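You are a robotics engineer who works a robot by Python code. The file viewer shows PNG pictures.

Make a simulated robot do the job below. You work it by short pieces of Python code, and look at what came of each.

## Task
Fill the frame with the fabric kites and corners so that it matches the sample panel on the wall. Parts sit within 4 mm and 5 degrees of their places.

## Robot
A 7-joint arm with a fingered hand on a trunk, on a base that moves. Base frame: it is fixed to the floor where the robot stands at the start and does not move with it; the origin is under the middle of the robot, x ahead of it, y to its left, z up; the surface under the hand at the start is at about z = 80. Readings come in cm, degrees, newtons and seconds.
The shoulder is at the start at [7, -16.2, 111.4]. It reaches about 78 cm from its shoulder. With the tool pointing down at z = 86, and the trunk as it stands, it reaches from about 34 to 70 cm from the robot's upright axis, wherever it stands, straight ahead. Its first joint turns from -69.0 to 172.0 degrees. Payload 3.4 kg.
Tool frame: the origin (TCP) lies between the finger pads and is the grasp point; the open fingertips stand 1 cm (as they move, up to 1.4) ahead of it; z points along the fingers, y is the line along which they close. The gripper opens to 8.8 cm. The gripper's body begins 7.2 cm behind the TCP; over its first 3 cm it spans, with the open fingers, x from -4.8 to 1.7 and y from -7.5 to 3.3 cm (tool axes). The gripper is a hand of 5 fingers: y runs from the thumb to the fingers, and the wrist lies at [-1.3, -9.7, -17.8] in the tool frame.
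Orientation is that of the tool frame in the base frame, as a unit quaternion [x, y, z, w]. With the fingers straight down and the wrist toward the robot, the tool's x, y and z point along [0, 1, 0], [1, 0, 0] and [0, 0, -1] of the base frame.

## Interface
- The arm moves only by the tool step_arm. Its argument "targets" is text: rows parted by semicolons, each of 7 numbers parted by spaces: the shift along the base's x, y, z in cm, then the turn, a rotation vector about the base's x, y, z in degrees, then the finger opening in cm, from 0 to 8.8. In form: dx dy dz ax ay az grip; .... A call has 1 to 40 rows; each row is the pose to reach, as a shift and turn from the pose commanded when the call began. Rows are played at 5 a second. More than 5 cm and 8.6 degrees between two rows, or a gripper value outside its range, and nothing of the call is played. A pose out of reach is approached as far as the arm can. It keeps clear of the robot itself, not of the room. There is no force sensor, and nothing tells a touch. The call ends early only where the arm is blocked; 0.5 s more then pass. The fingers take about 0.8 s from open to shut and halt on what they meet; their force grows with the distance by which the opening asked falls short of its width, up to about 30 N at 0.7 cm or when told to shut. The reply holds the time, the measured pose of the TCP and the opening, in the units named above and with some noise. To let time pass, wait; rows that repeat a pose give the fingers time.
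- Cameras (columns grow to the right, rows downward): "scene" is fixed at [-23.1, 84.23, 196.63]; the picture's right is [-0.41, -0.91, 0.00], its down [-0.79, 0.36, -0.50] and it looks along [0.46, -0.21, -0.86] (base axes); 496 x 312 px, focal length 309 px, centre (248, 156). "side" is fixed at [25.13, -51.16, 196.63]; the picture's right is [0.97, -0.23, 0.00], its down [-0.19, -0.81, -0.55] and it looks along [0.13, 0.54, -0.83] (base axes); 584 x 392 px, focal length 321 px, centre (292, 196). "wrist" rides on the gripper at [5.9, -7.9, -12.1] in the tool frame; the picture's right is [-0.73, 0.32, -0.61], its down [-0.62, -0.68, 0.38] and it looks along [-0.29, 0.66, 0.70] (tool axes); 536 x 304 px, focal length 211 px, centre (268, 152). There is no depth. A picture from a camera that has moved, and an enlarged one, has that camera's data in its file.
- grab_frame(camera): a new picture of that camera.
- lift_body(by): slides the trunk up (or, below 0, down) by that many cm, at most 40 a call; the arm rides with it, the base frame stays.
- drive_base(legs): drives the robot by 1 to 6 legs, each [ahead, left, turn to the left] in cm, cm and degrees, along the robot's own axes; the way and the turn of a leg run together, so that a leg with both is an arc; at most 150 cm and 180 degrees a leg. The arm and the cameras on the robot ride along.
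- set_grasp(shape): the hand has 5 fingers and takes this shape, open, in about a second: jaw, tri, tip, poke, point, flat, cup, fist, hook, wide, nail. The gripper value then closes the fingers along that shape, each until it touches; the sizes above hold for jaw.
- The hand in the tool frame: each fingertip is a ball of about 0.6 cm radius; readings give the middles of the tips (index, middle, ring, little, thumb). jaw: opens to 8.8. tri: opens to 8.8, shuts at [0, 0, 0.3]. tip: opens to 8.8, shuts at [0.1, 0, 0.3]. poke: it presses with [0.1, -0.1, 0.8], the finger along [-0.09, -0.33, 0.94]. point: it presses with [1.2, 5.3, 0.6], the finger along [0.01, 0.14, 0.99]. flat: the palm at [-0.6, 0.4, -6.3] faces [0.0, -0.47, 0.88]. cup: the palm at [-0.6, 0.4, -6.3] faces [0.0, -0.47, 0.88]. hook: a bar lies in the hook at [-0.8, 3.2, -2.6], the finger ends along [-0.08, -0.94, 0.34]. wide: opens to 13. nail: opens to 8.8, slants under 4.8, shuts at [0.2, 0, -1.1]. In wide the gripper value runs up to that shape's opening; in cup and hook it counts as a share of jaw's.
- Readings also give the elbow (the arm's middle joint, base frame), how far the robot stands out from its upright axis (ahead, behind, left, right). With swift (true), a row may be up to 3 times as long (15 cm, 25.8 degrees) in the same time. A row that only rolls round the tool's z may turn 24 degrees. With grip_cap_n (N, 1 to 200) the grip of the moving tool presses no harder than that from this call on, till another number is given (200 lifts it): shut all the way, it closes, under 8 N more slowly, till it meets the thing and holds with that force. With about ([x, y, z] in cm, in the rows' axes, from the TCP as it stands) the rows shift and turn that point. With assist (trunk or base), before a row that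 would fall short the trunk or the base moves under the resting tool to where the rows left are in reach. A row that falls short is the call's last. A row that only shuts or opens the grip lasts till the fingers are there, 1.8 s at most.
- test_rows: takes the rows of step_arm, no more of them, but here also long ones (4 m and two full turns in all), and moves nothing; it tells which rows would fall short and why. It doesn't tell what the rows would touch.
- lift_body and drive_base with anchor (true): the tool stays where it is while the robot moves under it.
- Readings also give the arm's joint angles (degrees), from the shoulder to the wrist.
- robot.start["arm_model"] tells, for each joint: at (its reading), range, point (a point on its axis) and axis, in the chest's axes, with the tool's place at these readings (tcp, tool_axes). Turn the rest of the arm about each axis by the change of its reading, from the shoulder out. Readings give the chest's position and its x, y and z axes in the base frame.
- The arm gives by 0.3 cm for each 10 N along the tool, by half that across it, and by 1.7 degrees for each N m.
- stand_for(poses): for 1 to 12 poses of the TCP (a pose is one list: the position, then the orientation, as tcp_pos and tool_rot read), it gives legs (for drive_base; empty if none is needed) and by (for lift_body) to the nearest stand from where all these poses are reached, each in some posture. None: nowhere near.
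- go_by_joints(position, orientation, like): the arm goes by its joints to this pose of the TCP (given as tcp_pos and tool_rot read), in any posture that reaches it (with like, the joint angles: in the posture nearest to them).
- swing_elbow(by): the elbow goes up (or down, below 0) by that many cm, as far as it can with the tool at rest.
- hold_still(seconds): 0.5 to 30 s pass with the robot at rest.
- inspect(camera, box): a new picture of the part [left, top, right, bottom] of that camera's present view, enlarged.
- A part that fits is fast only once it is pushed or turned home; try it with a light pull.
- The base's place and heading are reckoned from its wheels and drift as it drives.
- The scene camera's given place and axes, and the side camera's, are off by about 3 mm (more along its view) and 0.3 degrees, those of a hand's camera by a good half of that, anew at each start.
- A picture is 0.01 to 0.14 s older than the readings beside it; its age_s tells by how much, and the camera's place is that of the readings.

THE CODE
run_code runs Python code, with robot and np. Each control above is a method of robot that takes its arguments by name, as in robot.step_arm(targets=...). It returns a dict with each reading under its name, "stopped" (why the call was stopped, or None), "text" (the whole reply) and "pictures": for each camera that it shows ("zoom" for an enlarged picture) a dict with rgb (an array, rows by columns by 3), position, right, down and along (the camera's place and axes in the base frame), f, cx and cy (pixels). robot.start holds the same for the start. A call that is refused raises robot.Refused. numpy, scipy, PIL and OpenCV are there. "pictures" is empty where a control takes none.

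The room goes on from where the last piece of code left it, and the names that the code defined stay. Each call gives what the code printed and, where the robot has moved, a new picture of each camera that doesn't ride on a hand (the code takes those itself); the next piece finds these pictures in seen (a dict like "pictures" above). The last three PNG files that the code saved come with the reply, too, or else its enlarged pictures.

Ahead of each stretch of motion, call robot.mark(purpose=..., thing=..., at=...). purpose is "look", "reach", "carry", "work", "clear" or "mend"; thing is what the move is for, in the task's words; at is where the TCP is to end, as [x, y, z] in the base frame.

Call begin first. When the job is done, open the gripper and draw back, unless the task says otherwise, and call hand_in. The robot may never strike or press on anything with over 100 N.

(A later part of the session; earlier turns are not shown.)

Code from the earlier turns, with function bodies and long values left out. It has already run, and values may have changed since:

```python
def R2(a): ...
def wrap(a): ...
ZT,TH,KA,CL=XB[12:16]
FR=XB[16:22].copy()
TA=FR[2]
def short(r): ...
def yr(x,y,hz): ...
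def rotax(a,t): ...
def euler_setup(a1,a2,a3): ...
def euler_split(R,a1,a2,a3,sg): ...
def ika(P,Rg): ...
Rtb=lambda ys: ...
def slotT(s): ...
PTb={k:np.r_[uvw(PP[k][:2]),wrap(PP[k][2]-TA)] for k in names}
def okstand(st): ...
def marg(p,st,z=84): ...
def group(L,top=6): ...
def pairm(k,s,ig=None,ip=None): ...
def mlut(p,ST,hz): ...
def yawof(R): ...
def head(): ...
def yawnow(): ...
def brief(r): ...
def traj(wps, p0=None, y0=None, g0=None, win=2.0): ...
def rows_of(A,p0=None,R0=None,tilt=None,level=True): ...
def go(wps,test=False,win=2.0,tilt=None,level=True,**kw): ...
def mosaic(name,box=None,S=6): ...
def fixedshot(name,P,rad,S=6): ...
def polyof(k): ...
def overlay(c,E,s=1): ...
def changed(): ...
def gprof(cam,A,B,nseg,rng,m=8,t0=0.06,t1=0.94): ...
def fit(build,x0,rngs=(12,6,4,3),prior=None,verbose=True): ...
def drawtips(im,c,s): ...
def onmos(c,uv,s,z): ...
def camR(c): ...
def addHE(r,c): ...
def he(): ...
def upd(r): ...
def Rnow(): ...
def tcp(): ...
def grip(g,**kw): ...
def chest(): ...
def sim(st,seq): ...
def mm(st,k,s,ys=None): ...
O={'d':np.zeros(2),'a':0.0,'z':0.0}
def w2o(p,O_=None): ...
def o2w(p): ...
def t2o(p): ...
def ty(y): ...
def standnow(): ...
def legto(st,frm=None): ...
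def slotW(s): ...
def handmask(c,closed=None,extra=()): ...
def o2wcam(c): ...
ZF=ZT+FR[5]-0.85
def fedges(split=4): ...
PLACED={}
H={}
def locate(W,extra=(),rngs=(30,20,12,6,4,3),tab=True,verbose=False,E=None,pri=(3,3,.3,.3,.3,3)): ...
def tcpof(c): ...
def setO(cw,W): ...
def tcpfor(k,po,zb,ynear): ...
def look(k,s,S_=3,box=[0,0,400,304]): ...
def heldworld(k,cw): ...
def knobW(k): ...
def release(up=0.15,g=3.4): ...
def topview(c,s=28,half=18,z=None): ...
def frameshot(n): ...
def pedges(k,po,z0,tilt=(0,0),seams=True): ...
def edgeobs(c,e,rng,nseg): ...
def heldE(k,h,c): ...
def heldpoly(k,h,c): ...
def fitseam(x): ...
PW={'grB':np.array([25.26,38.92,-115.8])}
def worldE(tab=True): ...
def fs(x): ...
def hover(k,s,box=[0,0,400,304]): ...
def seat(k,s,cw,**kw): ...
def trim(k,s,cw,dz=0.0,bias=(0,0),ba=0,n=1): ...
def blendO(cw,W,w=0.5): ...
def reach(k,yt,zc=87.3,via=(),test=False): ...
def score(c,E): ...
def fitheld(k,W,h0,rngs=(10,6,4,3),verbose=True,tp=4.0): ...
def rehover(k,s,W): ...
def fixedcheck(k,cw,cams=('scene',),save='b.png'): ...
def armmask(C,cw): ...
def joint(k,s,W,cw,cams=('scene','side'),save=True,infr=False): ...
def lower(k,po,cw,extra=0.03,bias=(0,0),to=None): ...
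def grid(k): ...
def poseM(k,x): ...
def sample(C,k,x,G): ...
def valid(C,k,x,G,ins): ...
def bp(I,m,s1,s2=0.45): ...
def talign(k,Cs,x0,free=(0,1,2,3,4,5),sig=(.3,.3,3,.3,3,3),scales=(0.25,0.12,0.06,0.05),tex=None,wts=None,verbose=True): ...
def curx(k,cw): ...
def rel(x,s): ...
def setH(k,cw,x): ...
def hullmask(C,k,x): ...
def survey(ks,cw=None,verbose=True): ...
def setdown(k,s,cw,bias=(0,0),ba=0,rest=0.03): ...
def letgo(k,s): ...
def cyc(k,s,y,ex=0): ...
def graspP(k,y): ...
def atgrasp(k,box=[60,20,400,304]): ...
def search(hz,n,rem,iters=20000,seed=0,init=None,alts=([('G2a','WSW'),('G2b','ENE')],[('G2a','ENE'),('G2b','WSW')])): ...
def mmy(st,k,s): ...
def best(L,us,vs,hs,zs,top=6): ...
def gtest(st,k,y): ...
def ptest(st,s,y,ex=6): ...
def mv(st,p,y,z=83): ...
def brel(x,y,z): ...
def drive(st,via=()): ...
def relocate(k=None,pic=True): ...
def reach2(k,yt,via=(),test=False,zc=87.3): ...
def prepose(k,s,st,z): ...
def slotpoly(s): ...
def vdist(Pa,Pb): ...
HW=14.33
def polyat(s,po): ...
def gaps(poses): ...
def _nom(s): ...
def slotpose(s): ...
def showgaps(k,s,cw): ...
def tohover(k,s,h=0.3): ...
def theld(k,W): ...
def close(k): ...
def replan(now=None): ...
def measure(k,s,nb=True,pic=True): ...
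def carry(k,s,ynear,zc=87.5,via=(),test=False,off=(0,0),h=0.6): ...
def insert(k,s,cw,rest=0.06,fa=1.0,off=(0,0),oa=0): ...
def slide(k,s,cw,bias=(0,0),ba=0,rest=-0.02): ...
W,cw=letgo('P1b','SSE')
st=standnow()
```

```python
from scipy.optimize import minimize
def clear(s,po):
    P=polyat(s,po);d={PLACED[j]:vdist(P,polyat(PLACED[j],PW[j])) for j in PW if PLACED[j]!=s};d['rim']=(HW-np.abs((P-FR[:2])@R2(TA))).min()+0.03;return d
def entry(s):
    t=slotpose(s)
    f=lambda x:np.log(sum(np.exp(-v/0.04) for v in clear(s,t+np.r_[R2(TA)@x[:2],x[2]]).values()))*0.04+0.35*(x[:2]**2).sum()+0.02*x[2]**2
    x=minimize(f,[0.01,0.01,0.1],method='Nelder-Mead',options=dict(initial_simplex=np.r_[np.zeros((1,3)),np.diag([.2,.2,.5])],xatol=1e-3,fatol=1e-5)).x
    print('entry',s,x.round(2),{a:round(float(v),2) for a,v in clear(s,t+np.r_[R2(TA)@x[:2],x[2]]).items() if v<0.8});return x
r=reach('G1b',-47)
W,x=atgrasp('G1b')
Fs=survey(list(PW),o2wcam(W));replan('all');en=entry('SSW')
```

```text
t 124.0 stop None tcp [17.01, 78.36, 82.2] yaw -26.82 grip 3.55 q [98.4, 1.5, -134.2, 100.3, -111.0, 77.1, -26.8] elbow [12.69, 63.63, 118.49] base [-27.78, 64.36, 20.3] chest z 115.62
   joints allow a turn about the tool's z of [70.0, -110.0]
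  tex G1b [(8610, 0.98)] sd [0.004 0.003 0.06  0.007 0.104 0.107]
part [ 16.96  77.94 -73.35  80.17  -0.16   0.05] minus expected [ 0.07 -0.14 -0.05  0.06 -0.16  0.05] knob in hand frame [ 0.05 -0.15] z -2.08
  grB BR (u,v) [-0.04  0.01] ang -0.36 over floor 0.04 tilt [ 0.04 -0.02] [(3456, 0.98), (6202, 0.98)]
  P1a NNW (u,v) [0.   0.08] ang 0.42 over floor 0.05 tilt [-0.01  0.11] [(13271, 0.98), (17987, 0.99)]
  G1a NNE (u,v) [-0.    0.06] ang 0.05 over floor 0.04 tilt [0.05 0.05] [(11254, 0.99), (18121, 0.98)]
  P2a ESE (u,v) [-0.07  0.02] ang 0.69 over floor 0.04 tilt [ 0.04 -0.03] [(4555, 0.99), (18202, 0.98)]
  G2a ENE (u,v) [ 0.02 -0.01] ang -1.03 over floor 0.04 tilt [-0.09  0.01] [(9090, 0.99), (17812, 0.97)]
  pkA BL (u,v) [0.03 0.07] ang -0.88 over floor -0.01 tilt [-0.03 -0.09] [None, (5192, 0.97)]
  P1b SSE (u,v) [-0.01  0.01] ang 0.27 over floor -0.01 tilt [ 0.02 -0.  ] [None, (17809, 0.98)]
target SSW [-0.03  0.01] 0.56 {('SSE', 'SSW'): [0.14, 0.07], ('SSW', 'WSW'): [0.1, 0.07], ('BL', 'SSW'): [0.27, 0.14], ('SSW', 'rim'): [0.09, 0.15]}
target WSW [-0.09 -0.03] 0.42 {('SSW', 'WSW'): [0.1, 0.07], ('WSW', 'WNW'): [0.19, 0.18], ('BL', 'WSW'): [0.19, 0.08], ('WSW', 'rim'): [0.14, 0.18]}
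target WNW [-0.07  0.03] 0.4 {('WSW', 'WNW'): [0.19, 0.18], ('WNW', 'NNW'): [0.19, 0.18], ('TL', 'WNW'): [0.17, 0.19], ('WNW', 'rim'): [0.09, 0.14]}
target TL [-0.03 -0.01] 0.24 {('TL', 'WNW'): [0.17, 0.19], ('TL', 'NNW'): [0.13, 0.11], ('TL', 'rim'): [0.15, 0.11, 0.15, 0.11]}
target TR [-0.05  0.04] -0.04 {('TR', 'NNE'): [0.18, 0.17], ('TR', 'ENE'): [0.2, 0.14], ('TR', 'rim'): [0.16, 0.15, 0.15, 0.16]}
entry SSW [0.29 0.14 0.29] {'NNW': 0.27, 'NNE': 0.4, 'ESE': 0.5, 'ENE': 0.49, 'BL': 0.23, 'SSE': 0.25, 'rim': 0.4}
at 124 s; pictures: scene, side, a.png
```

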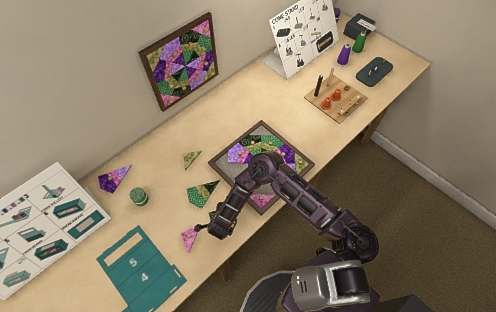

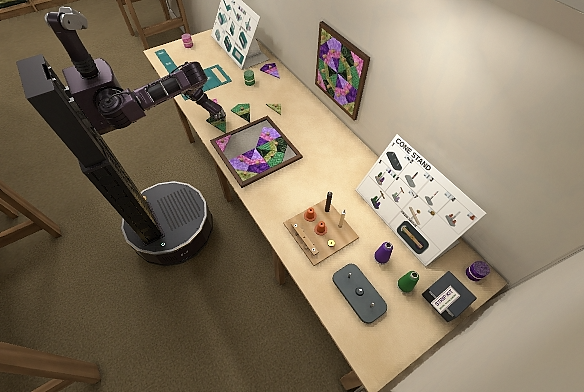

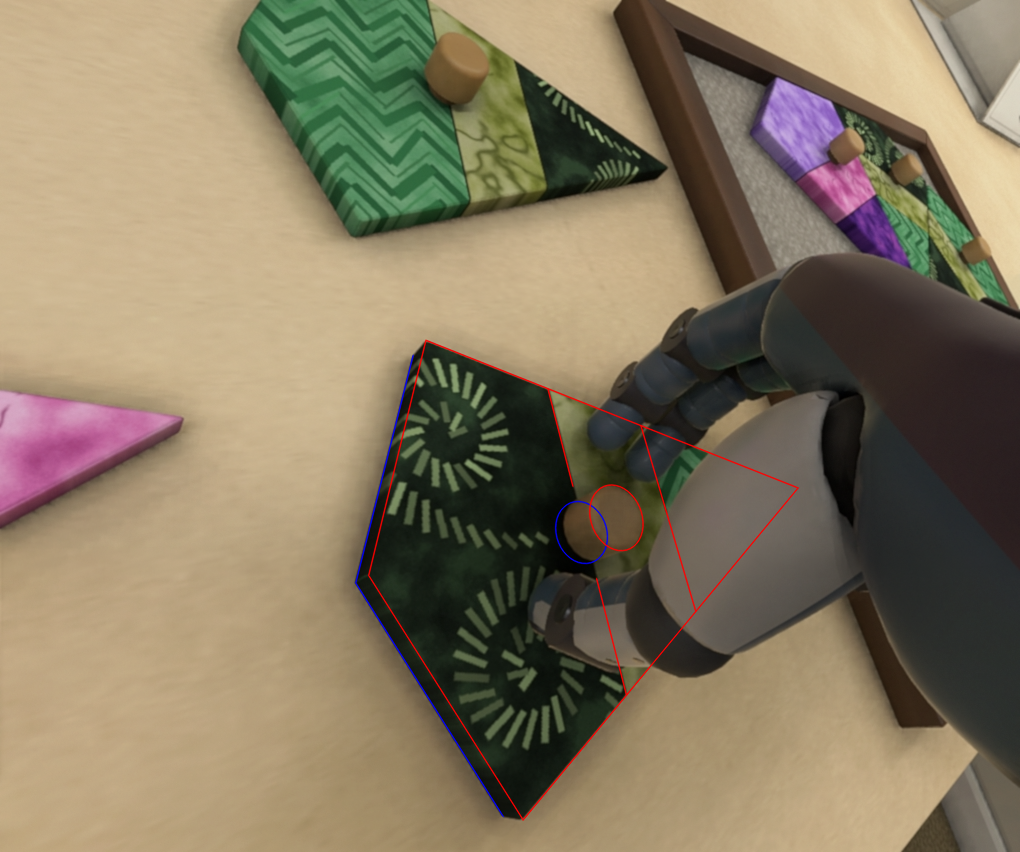

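```python
FE=fedges();FE1=fedges(1)
def fedges(split=4):return list(FE if split==4 else FE1)
ZF=ZF+0.06   # placed parts are sampled at ZF-0.02, which both cameras put 0.04 over the first estimate
Fs=survey(list(PW),o2wcam(W),verbose=False);replan();en=entry('SSW')
W=close('G1b')
r=carry('G1b','SSW',ty(25),off=en[:2])
W,cw=measure('G1b','SSW');showgaps('G1b','SSW',cw)
```

```text
entry SSW [0.27 0.13 0.3 ] {'NNW': 0.25, 'NNE': 0.35, 'ESE': 0.45, 'ENE': 0.44, 'BL': 0.22, 'SSE': 0.24, 'rim': 0.38}
t 126.3 stop None tcp [16.8, 78.39, 82.29] yaw -26.82 grip 0.98 q [98.5, 1.6, -134.2, 100.8, -111.1, 77.3, -26.3] elbow [13.1, 63.49, 117.95] base [-27.78, 64.36, 20.3] chest z 115.62
   joints allow a turn about the tool's z of [70.0, -110.0]
[[0.73, 0.8, 0.28], [-0.83, 0.77, 0.31], [-2.12, -0.63, -5.1], [-2.99, -0.57, -5.64], [0.07, -1.28, 0.23]]
held [  0.26  -0.25 -47.21  -2.12  -0.4   -0.  ] (10010, 0.97)
t 130.6 stop None tcp [22.9, 55.36, 84.41] yaw 45.44 grip 0.73 q [108.3, 70.0, -141.9, 115.8, -132.3, 24.3, -133.5] elbow [5.78, 29.61, 117.3] base [-27.78, 64.36, 20.3] chest z 115.32
   joints allow a turn about the tool's z of [170.0, 0.0]
held [  0.27  -0.2  -45.09  -2.21   0.95   1.7 ] (10106, 0.98)
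edges: d [ 0.01 -0.06  0.14  0.02  0.06 -0.09] (u,v) [0.22 0.02] ang 1.80 over floor 1.21 tilt [-0.4   1.92]
    P2a ESE moved [-0.   -0.    0.05] wrist offset [-0.03 -0.    0.02 -0.04  0.08  0.07] (8951, 0.98)
    pkA BL moved [-0.02 -0.02 -0.12] wrist offset [-0.04 -0.05 -0.06  0.03 -0.13  0.11] (5668, 0.98)
    P1b SSE moved [-0.   -0.    0.05] wrist offset [ 0.02 -0.02  0.06 -0.07  0.02 -0.02] (6868, 0.95)
neighbours: (u,v) [ 0.2  -0.01] ang 1.80 over floor 1.17 tilt [-0.4   1.92]
FINAL (u,v) [0.2  0.01] ang 1.88 over floor 1.19 tilt [-0.4   1.92] [(9661, 0.99), (12628, 0.97)]
gaps {('SSE', 'SSW'): [-0.02, 0.36], ('BL', 'SSW'): [0.51, 0.18], ('SSW', 'rim'): [0.22, 0.47]}
at 131 s; pictures: scene, side, a.png
```

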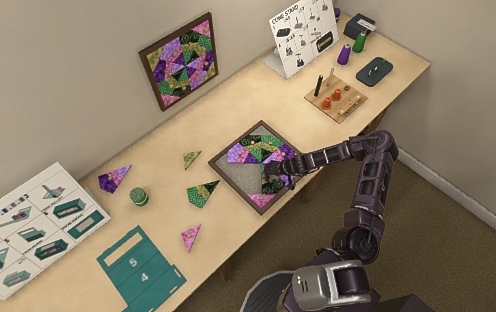

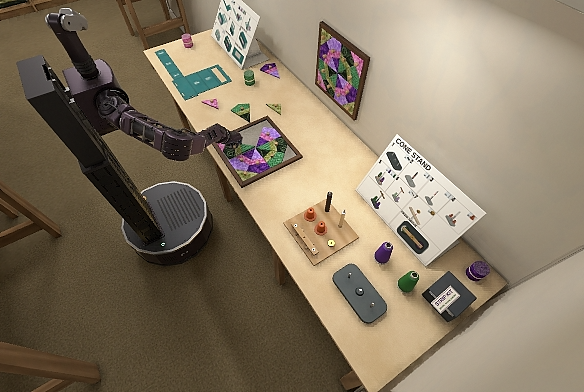

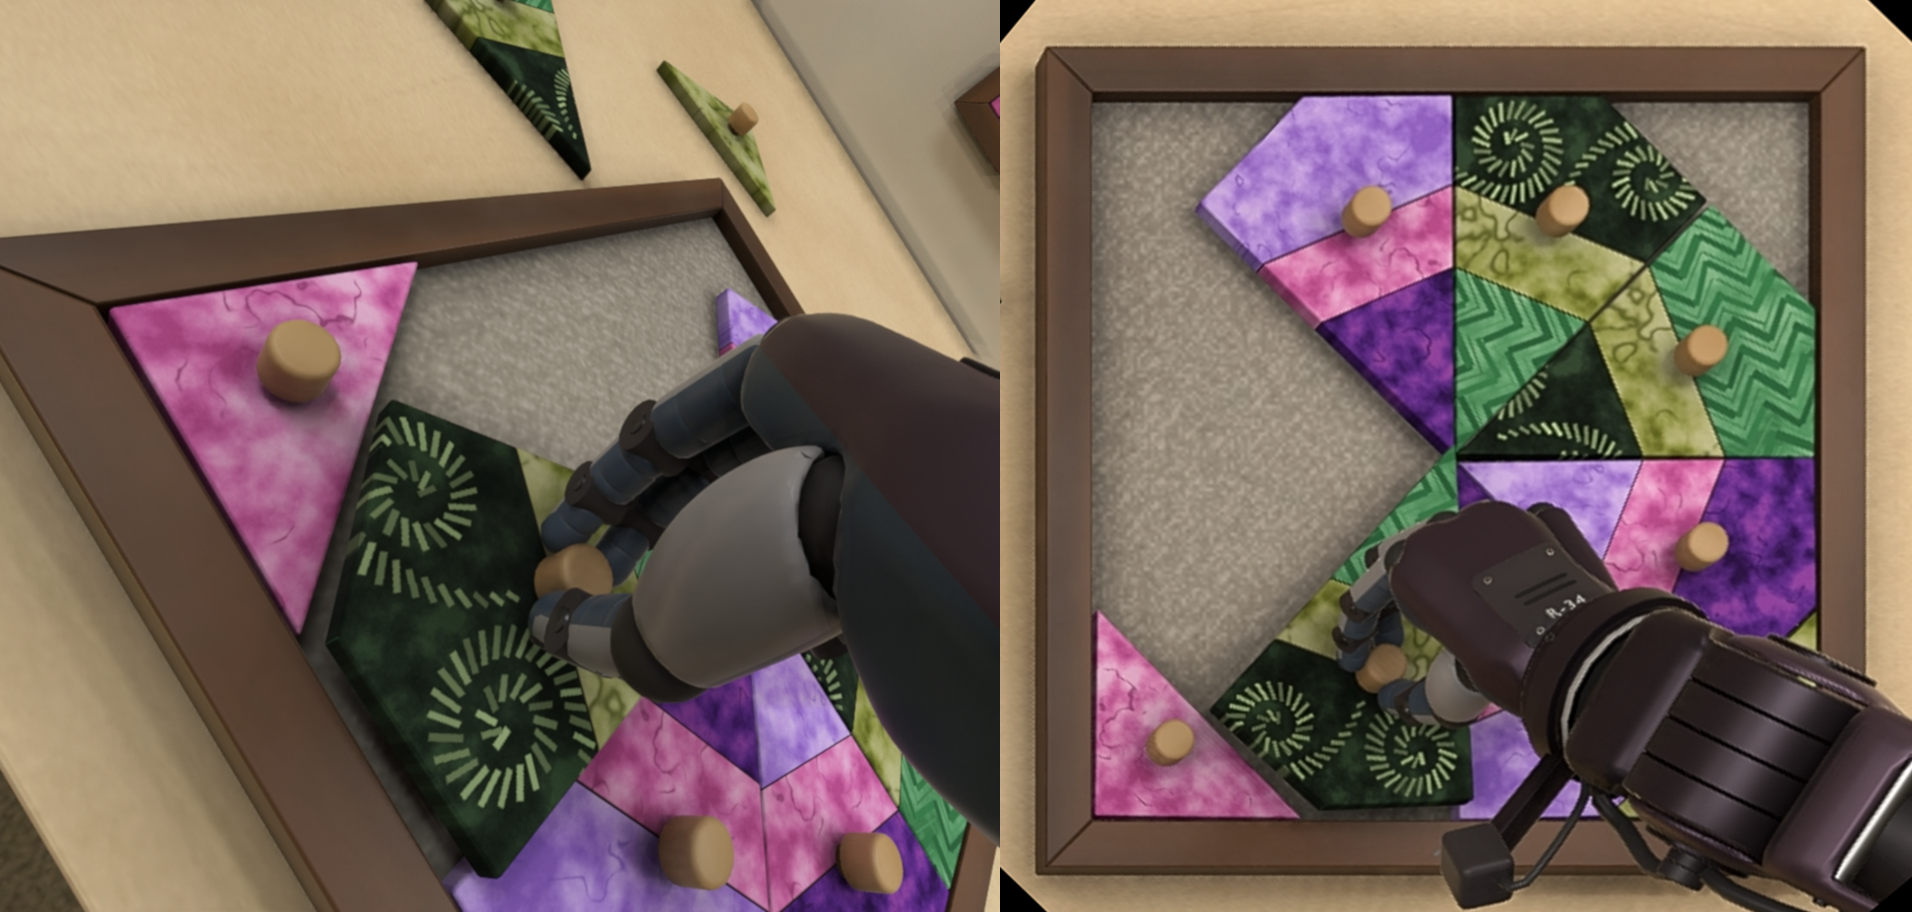

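```python
insert('G1b','SSW',cw,rest=0.2,off=en[:2],oa=en[2])
W,cw=measure('G1b','SSW');showgaps('G1b','SSW',cw)
```

```text
corr [0.02 0.15] -1.58 -0.99
t 132.0 stop None tcp [22.88, 55.75, 83.33] yaw 43.84 grip 0.78 q [103.0, 71.1, -135.3, 116.1, -132.6, 27.3, -133.4] elbow [5.37, 29.05, 115.2] base [-27.78, 64.36, 20.3] chest z 114.53
   joints allow a turn about the tool's z of [180.0, -10.0]
held [  0.25  -0.21 -47.06  -2.2    0.71   1.31] (10105, 0.98)
edges: d [ 0.03 -0.02  0.1  -0.04  0.13 -0.03] (u,v) [0.41 0.24] ang -1.65 over floor 0.25 tilt [-0.23  1.51]
    P2a ESE moved [-0.  0.  0.] wrist offset [-0.03  0.    0.02 -0.03  0.09  0.05] (7439, 0.98)
    pkA BL moved [ 0.   -0.    0.08] wrist offset [-0.03 -0.04 -0.02  0.01 -0.05  0.05] (5666, 0.99)
    P1b SSE moved [ 0.01 -0.   -0.09] wrist offset [-0.02 -0.    0.07 -0.02  0.03  0.12] (7174, 0.96)
neighbours: (u,v) [0.38 0.23] ang -1.65 over floor 0.24 tilt [-0.23  1.51]
FINAL (u,v) [0.39 0.23] ang -1.59 over floor 0.24 tilt [-0.23  1.51] [(9388, 0.99), (12539, 0.96)]
gaps {('SSE', 'SSW'): [0.52, 0.07], ('BL', 'SSW'): [0.33, 0.36], ('SSW', 'rim'): [0.54, 0.44]}
at 132 s; pictures: scene, side, a.png
```

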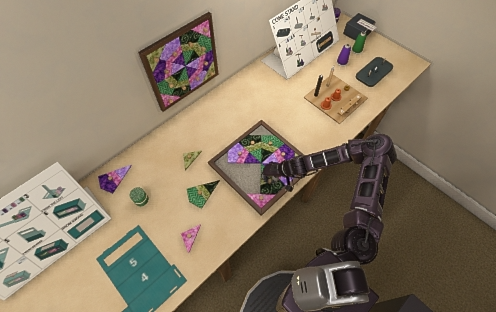

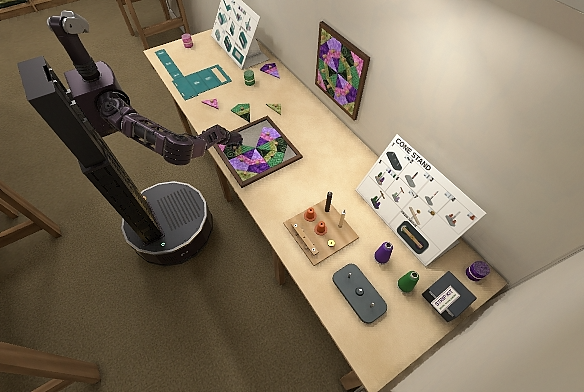

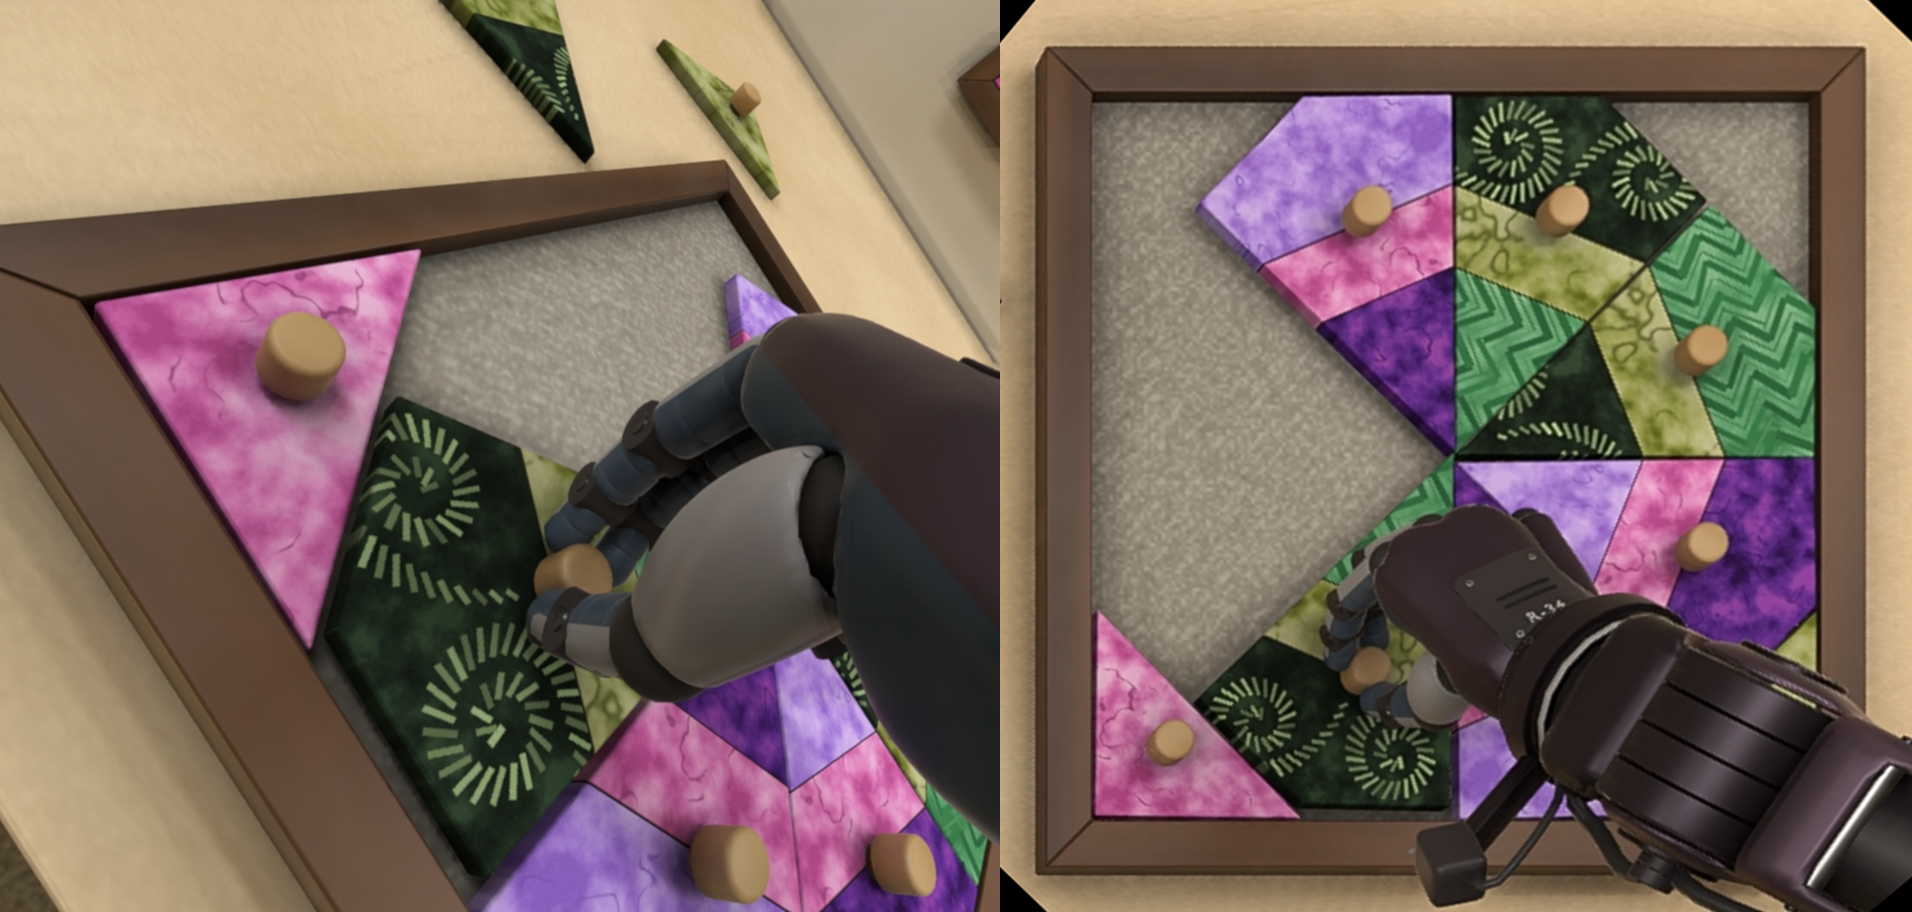

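```python
slide('G1b','SSW',cw,bias=(-0.01,-0.03),ba=-0.4,rest=-0.03)
W,cw=measure('G1b','SSW');showgaps('G1b','SSW',cw)
x=curx('G1b',cw);e=x[:3]-slotpose('SSW')
if np.linalg.norm(e[:2])<0.13 and abs(wrap(e[2]))<0.8 and x[3]-ZF<0.15:
    W,cw=letgo('G1b','SSW');showgaps('G1b','SSW',cw);blendO(cw,W)
```

```text
t 133.0 stop None tcp [22.62, 55.17, 83.05] yaw 45.23 grip 0.79 q [101.4, 73.2, -132.7, 116.5, -129.4, 27.4, -139.1] elbow [4.67, 28.62, 114.33] base [-27.78, 64.36, 20.3] chest z 114.09
   joints allow a turn about the tool's z of [170.0, 0.0]
asked [-0.28 -0.39] 1.19 -0.27
held [  0.27  -0.23 -46.77  -2.18  -0.28   0.26] (10050, 0.98)
edges: d [ 0.01 -0.09  0.09  0.    0.09 -0.04] (u,v) [-0.04 -0.08] ang -0.01 over floor -0.01 tilt [-0.17 -0.05]
    P2a ESE moved [ 0.02 -0.01 -0.16] wrist offset [-0.02 -0.02 -0.04 -0.05  0.1   0.11] (6418, 0.98)
    pkA BL moved [-0. -0. -0.] wrist offset [-0.02 -0.04 -0.05  0.01  0.05  0.08] (5618, 0.99)
    P1b SSE moved [ 0.01 -0.04 -0.32] wrist offset [ 0.   -0.02  0.01 -0.04  0.02  0.12] (7640, 0.96)
neighbours: (u,v) [-0.06 -0.1 ] ang -0.01 over floor -0.03 tilt [-0.17 -0.05]
FINAL (u,v) [-0.07 -0.1 ] ang 0.01 over floor -0.02 tilt [-0.17 -0.05] [(9708, 0.99), (12462, 0.97)]
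gaps {('SSE', 'SSW'): [0.06, 0.08], ('BL', 'SSW'): [0.31, 0.18], ('SSW', 'rim'): [0.03, 0.08]}
t 134.5 stop None tcp [22.58, 55.17, 83.0] yaw 45.23 grip 3.43 q [101.3, 73.2, -132.8, 116.4, -129.5, 27.3, -139.0] elbow [4.67, 28.62, 114.33] base [-27.78, 64.36, 20.3] chest z 114.11
   joints allow a turn about the tool's z of [170.0, 0.0]
held [  0.3   -0.24 -46.68  -2.14  -0.3    0.17] (8783, 0.98)
edges: d [ 0.01 -0.11  0.11  0.03  0.11 -0.04] (u,v) [-0.06 -0.08] ang 0.03 over floor -0.00 tilt [-0.07 -0.03]
    P2a ESE moved [ 0. -0. -0.] wrist offset [-0.02 -0.   -0.04 -0.04  0.08  0.09] (5817, 0.99)
    pkA BL moved [0.   0.   0.01] wrist offset [-0.02 -0.03 -0.05  0.01  0.    0.06] (5619, 0.99)
    P1b SSE moved [-0.   -0.    0.01] wrist offset [-0.   -0.01  0.03 -0.04  0.01  0.11] (6037, 0.96)
neighbours: (u,v) [-0.08 -0.09] ang 0.03 over floor -0.03 tilt [-0.07 -0.03]
FINAL (u,v) [-0.09 -0.09] ang 0.05 over floor -0.02 tilt [-0.07 -0.03] [(9013, 0.99), (11640, 0.96)]
gaps {('SSE', 'SSW'): [0.07, 0.1], ('BL', 'SSW'): [0.29, 0.16], ('SSW', 'rim'): [0.0, 0.07]}
O [0.29 1.59] 0.99 dz -0.07
at 134 s; pictures: scene, side, a.png
```

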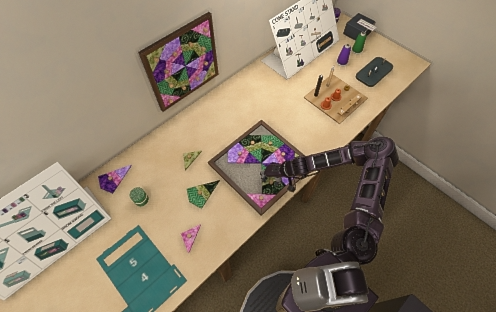

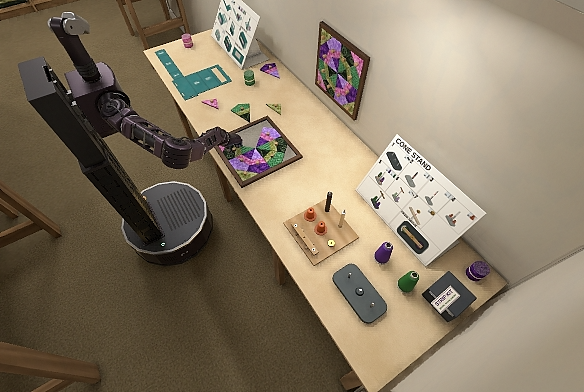

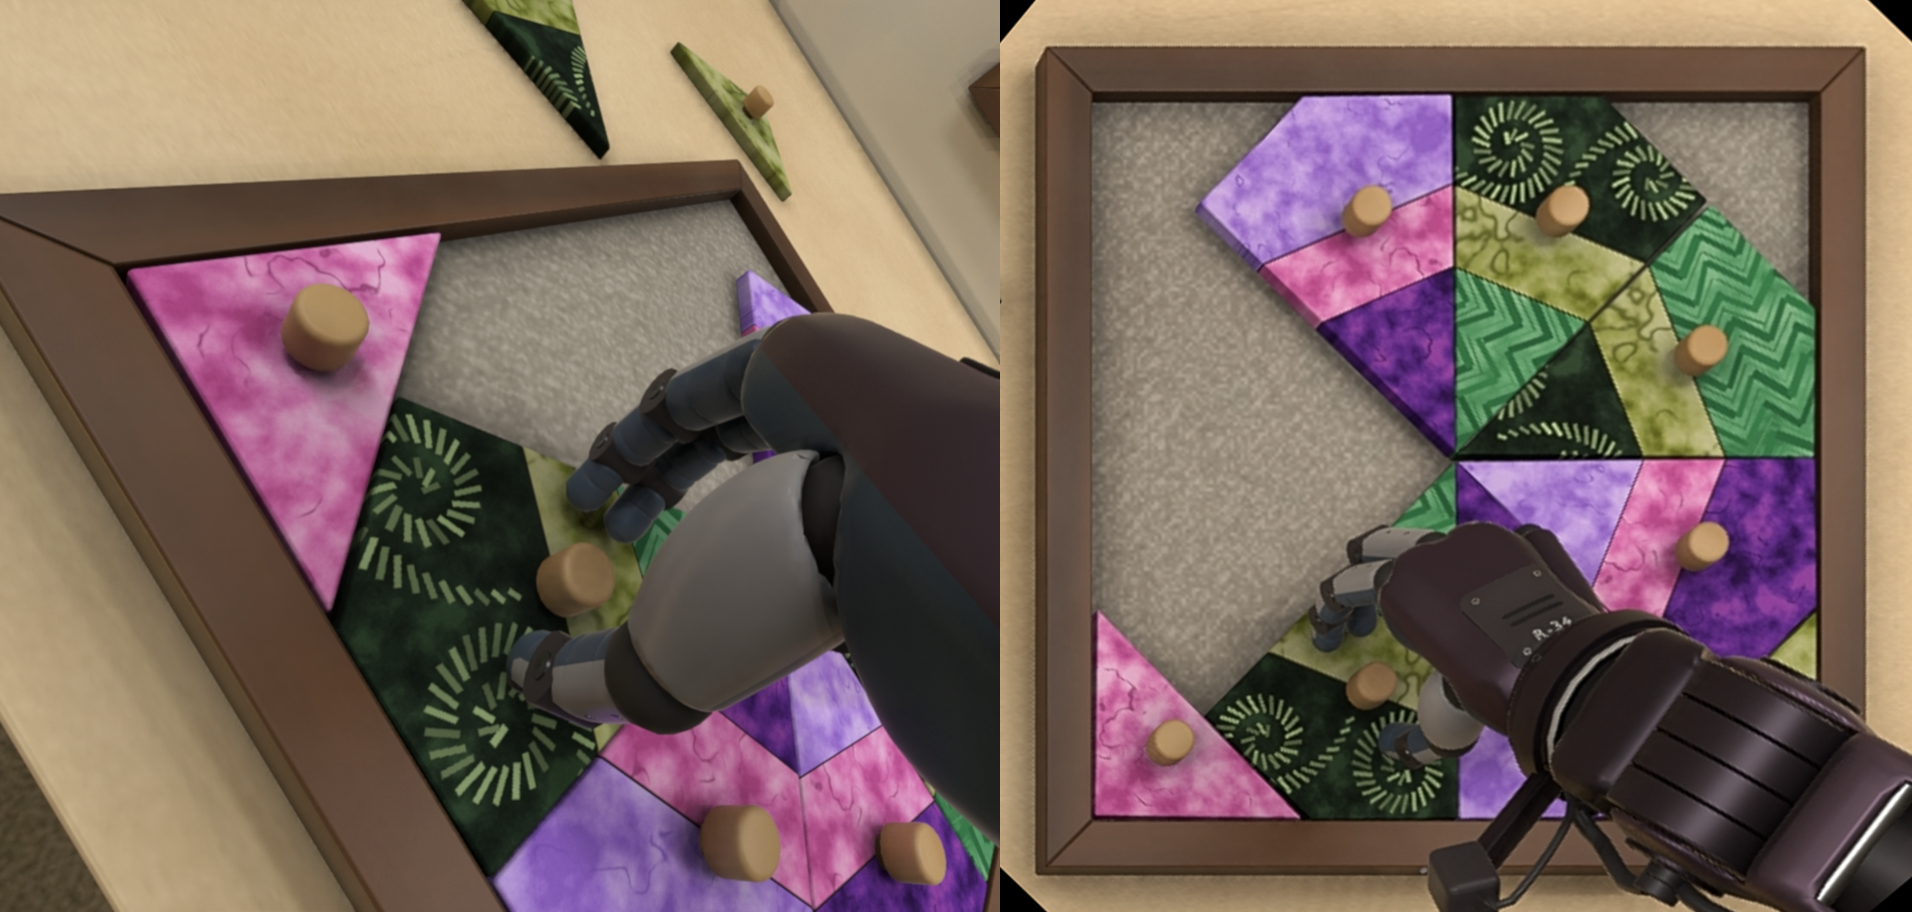

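```python
st=standnow();print(st.round(1),mmy(st,'G2b','WSW'),sim(st,cyc('G2b','WSW',-3,6)))
r=reach('G2b',-3)
W,x=atgrasp('G2b')
Fs=survey(list(PW),o2wcam(W));replan('all');en=entry('WSW')
```

```text
[ -5.   69.5  -0.2 114.1] (33, -5) ok
t 138.3 stop None tcp [29.93, 83.11, 82.31] yaw 17.09 grip 3.49 q [84.9, 17.8, -109.9, 78.8, -130.8, 58.0, -96.2] elbow [15.12, 55.69, 110.25] base [-27.78, 64.36, 20.3] chest z 113.75
   joints allow a turn about the tool's z of [70.0, -40.0]
  tex G2b [(9672, 0.98)] sd [0.004 0.001 0.021 0.005 0.031 0.056]
part [ 30.08  82.95 -74.54  80.22  -0.19  -0.08] minus expected [ 0.05 -0.11  0.07  0.15 -0.19 -0.08] knob in hand frame [0.11 0.1 ] z -2.25
  grB BR (u,v) [-0.03  0.01] ang -0.22 over floor -0.03 tilt [ 0.03 -0.04] [None, (6202, 0.98)]
  P1a NNW (u,v) [0.02 0.06] ang 0.62 over floor -0.01 tilt [0.01 0.09] [(14191, 0.98), (17990, 0.99)]
  G1a NNE (u,v) [-0.01  0.06] ang 0.06 over floor -0.02 tilt [ 0.05 -0.01] [(16459, 0.99), (18121, 0.97)]
  P2a ESE (u,v) [-0.06  0.01] ang 0.58 over floor -0.02 tilt [0.03 0.02] [None, (18202, 0.98)]
  G2a ENE (u,v) [ 0.02 -0.02] ang -0.97 over floor -0.02 tilt [-0.04  0.04] [(11768, 1.0), (17813, 0.97)]
  pkA BL (u,v) [-0.    0.01] ang -0.89 over floor -0.01 tilt [-0.03 -0.08] [(5612, 0.98), (5192, 0.98)]
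  P1b SSE (u,v) [-0.03 -0.08] ang -0.09 over floor -0.02 tilt [-0.01  0.01] [None, (17806, 0.98)]
  G1b SSW (u,v) [-0.08 -0.09] ang 0.13 over floor -0.02 tilt [-0.13  0.11] [(2930, 0.99), (18088, 0.97)]
target WSW [-0.14 -0.13] 0.56 {('SSW', 'WSW'): [0.13, 0.1], ('WSW', 'WNW'): [0.21, 0.21], ('BL', 'WSW'): [0.22, 0.09], ('WSW', 'rim'): [0.24, 0.29]}
target WNW [-0.1  0. ] 0.57 {('WSW', 'WNW'): [0.21, 0.21], ('WNW', 'NNW'): [0.21, 0.2], ('TL', 'WNW'): [0.19, 0.21], ('WNW', 'rim'): [0.11, 0.17]}
target TL [-0.04 -0.02] 0.35 {('TL', 'WNW'): [0.19, 0.21], ('TL', 'NNW'): [0.14, 0.11], ('TL', 'rim'): [0.16, 0.11, 0.16, 0.11]}
target TR [-0.05  0.04] -0.03 {('TR', 'NNE'): [0.18, 0.17], ('TR', 'ENE'): [0.2, 0.15], ('TR', 'rim'): [0.16, 0.15, 0.15, 0.16]}
entry WSW [ 0.14  0.03 -0.31] {'NNW': 0.3, 'NNE': 0.24, 'ESE': 0.32, 'ENE': 0.18, 'BL': 0.18, 'SSE': 0.27, 'SSW': 0.17, 'rim': 0.26}
at 138 s; pictures: scene, side, a.png
```

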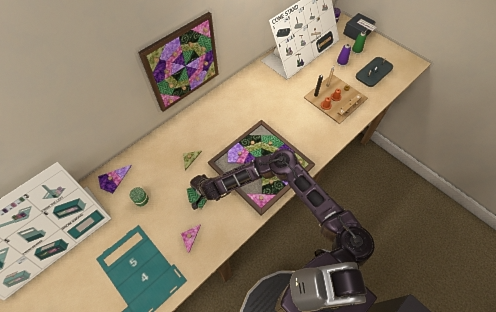

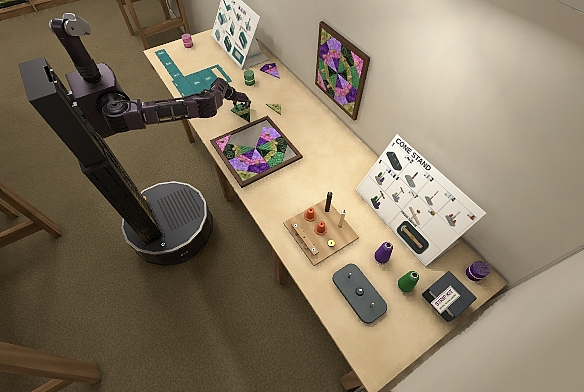

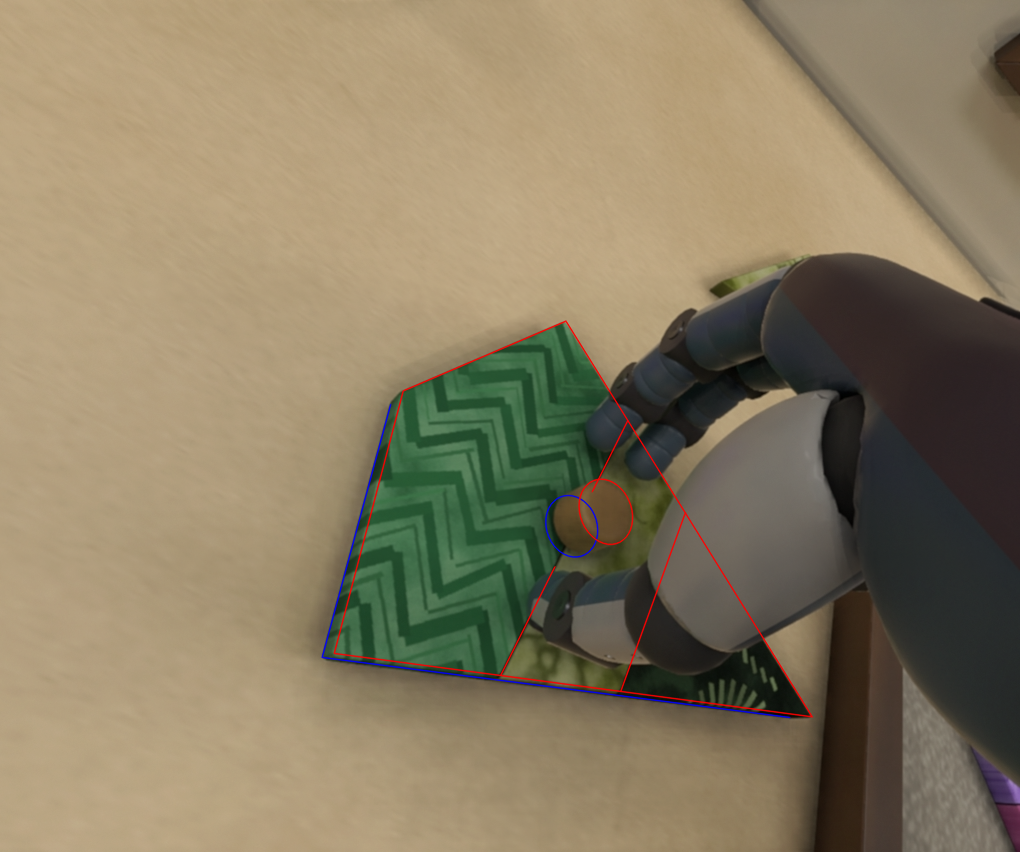

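```python
def entry(s,reg=0.15):
    t=slotpose(s)
    f=lambda x:np.log(sum(np.exp(-v/0.06) for v in clear(s,t+np.r_[R2(TA)@x[:2],x[2]]).values()))*0.06+reg*(x[:2]**2).sum()+0.005*x[2]**2
    x=minimize(f,[0.01,0.01,0.1],method='Nelder-Mead',options=dict(initial_simplex=np.r_[np.zeros((1,3)),np.diag([.2,.2,.5])],xatol=1e-3,fatol=1e-5)).x
    print('entry',s,x.round(2),{a:round(float(v),2) for a,v in clear(s,t+np.r_[R2(TA)@x[:2],x[2]]).items() if v<0.8});return x
en=entry('WSW')
W=close('G2b')
r=carry('G2b','WSW',ty(25),off=en[:2])
W,cw=measure('G2b','WSW');print({a:round(float(v),2) for a,v in clear('WSW',curx('G2b',cw)[:3]).items() if v<0.8})
```

```text
entry WSW [ 0.17  0.05 -0.57] {'NNW': 0.31, 'NNE': 0.24, 'ESE': 0.32, 'ENE': 0.19, 'BL': 0.19, 'SSE': 0.27, 'SSW': 0.18, 'rim': 0.25}
t 140.0 stop None tcp [29.88, 83.2, 82.1] yaw 17.25 grip 1.08 q [84.6, 17.7, -109.9, 78.6, -131.0, 57.8, -96.0] elbow [14.79, 55.8, 109.71] base [-27.78, 64.36, 20.3] chest z 113.74
   joints allow a turn about the tool's z of [70.0, -40.0]
[[0.7, 0.94, 0.24], [-0.76, 0.89, 0.22], [-2.11, -0.61, -4.82], [-3.04, -0.67, -5.3], [-0.03, -1.17, 0.2]]
held [  0.08  -0.34 -93.12  -1.97   0.07  -0.05] (12091, 0.97)
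t 142.9 stop None tcp [25.67, 62.25, 84.21] yaw 46.67 grip 0.92 q [94.7, 61.1, -120.5, 110.2, -124.0, 32.8, -137.8] elbow [9.31, 33.25, 113.88] base [-27.78, 64.36, 20.3] chest z 113.57
   joints allow a turn about the tool's z of [140.0, -10.0]
held [  0.16  -0.36 -91.52  -1.99   0.79   0.34] (11876, 0.98)
edges: d [ 0.11 -0.01 -0.    0.04  0.1  -0.08] (u,v) [0.15 0.2 ] ang 1.61 over floor 1.20 tilt [0.35 0.91]
    pkA BL moved [-0.    0.    0.07] wrist offset [ 0.01 -0.02  0.06  0.05 -0.02 -0.05] (5159, 0.97)
    G1b SSW moved [-0.   -0.   -0.14] wrist offset [ 0.02 -0.01  0.    0.01  0.01  0.13] (8754, 0.99)
neighbours: (u,v) [0.16 0.18] ang 1.61 over floor 1.23 tilt [0.35 0.91]
FINAL (u,v) [0.15 0.18] ang 1.65 over floor 1.23 tilt [0.35 0.91] [(8757, 0.99), (11729, 0.96)]
{'NNW': 0.24, 'NNE': 0.42, 'ESE': 0.73, 'ENE': 0.46, 'BL': 0.02, 'SSE': 0.67, 'SSW': 0.2, 'rim': -0.01}
at 143 s; pictures: scene, side, a.png
```

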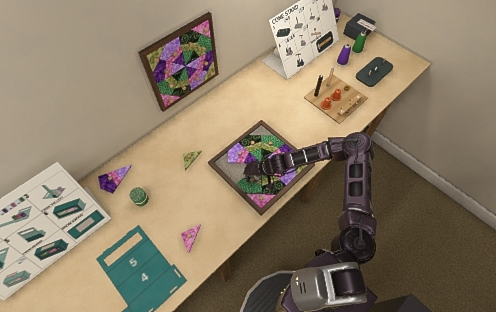

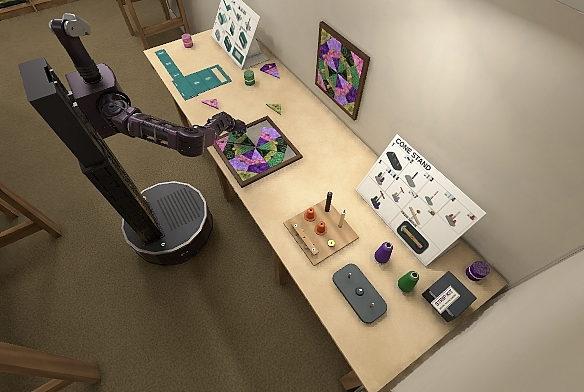

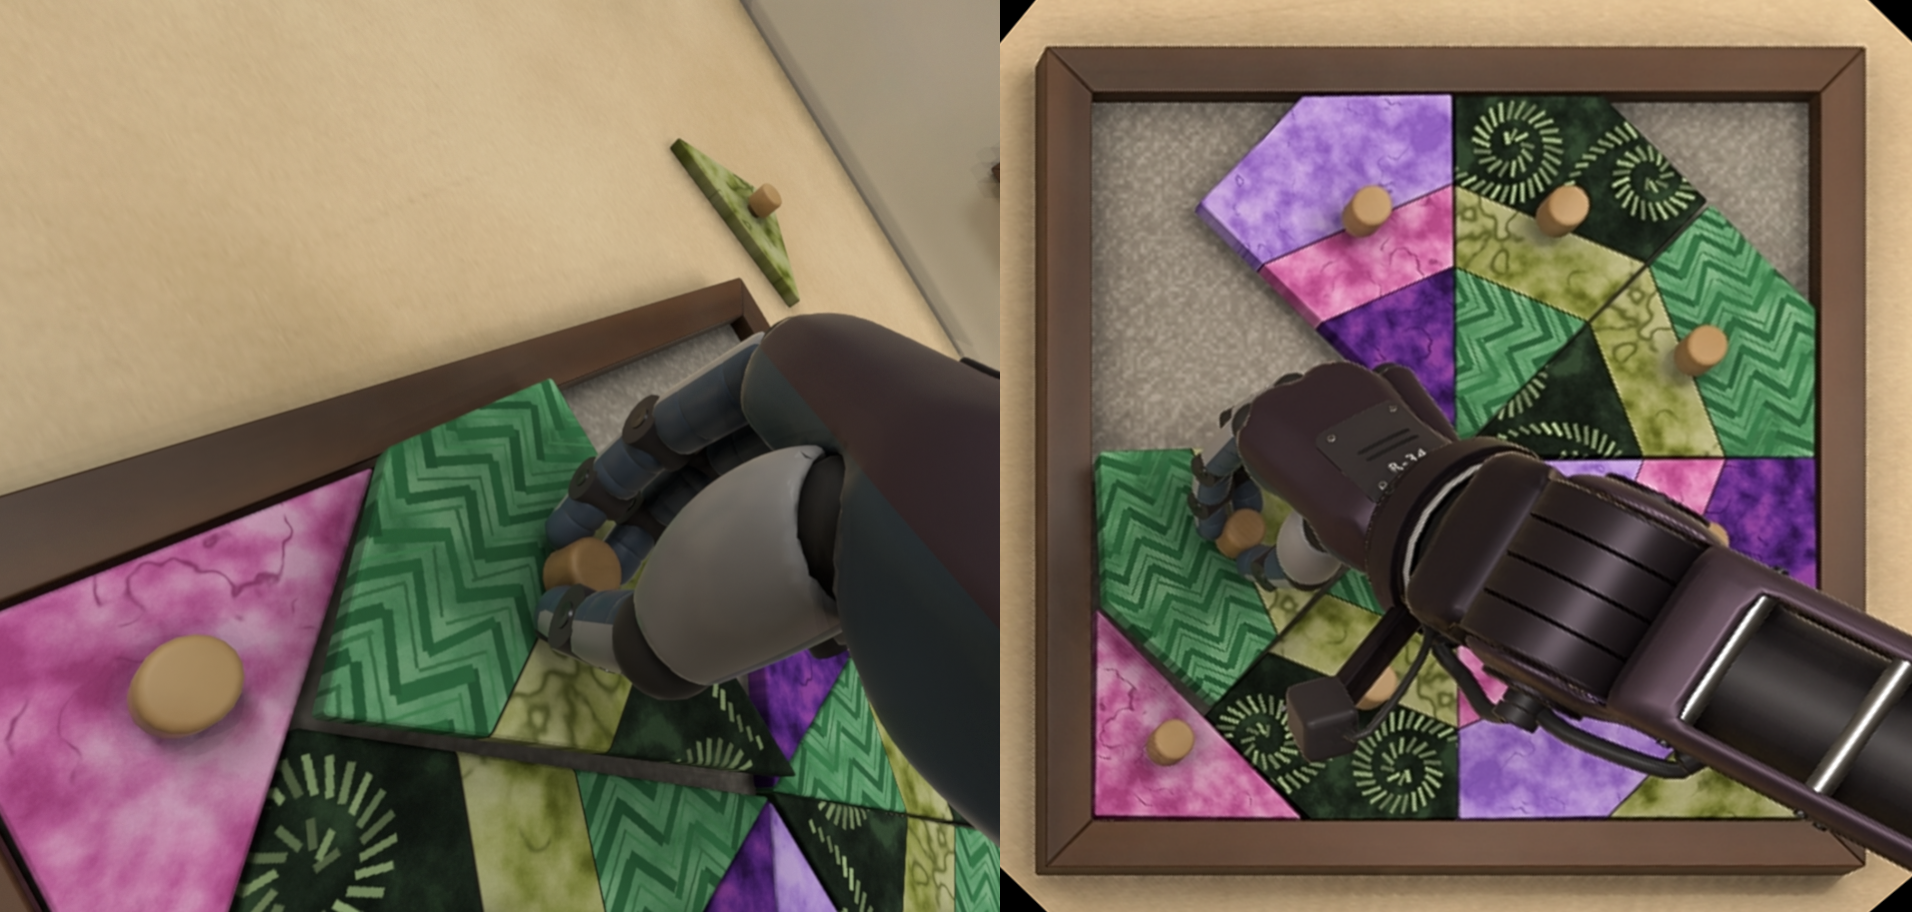

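```python
def insert(k,s,cw,rest=0.06,fa=1.0,off=(0,0),oa=0):
    po=slotpose(s)+np.r_[R2(TA)@np.array(off,float),oa];x=curx(k,cw);da=wrap(po[2]-x[2])*fa;p,y=tcp(),yawnow();o=R2(y)@H[k][:2]
    dxy=R2(O['a'])@(po[:2]-x[:2])+o-R2(da)@o;dz=ZF+rest-x[3];low=x[3]-ZF-0.8-np.radians(np.hypot(*x[4:6]))*6
    z1=-max(0,low-0.15);n=max(3,int(np.ceil((z1-dz)/0.3)));m=int(np.clip(np.ceil(abs(da)/0.7),1,4))
    A=[np.r_[p[:2]+dxy*f,p[2]+z1*f,y+da*f,0] for f in np.arange(1,m+1)/m]+[np.r_[p[:2]+dxy,p[2]+z1+(dz-z1)*((i+1)/n)**1.3,y+da,0] for i in range(n)]
    print('corr',dxy.round(2),round(da,2),round(dz,2));r=upd(robot.step_arm(targets=rows_of(np.array(A),level=False)));brief(r)
def showclear(k,s,cw):print({a:round(float(v),2) for a,v in clear(s,curx(k,cw)[:3]).items() if v<0.8})
insert('G2b','WSW',cw,rest=0.2,off=(0.2,0.03),oa=0.1)
W,cw=measure('G2b','WSW');showclear('G2b','WSW',cw)
```

```text
corr [ 0.11 -0.11] -1.55 -1.03
t 144.5 stop None tcp [25.81, 62.07, 83.21] yaw 45.08 grip 0.92 q [92.6, 60.8, -119.8, 109.3, -126.6, 32.6, -135.0] elbow [9.46, 33.48, 112.78] base [-27.78, 64.36, 20.3] chest z 113.57
   joints allow a turn about the tool's z of [150.0, -10.0]
held [  0.16  -0.36 -91.61  -1.99   0.63   0.39] (11871, 0.98)
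edges: d [-0.03 -0.05  0.08 -0.01  0.08  0.08] (u,v) [ 0.23 -0.02] ang 0.07 over floor 0.27 tilt [0.36 0.99]
    pkA BL moved [-0. -0.  0.] wrist offset [ 0.   -0.01  0.06  0.03 -0.04 -0.03] (5063, 0.99)
    G1b SSW moved [ 0.   -0.   -0.03] wrist offset [ 0.02 -0.01 -0.03 -0.   -0.02  0.09] (8775, 0.99)
neighbours: (u,v) [ 0.24 -0.04] ang 0.07 over floor 0.27 tilt [0.36 0.99]
FINAL (u,v) [ 0.23 -0.04] ang 0.10 over floor 0.28 tilt [0.35 0.99] [(8785, 0.99), (11583, 0.96)]
{'NNW': 0.17, 'NNE': 0.14, 'ESE': 0.4, 'ENE': 0.13, 'BL': 0.29, 'SSE': 0.35, 'SSW': 0.25, 'rim': 0.3}
at 145 s; pictures: scene, side, a.png
```

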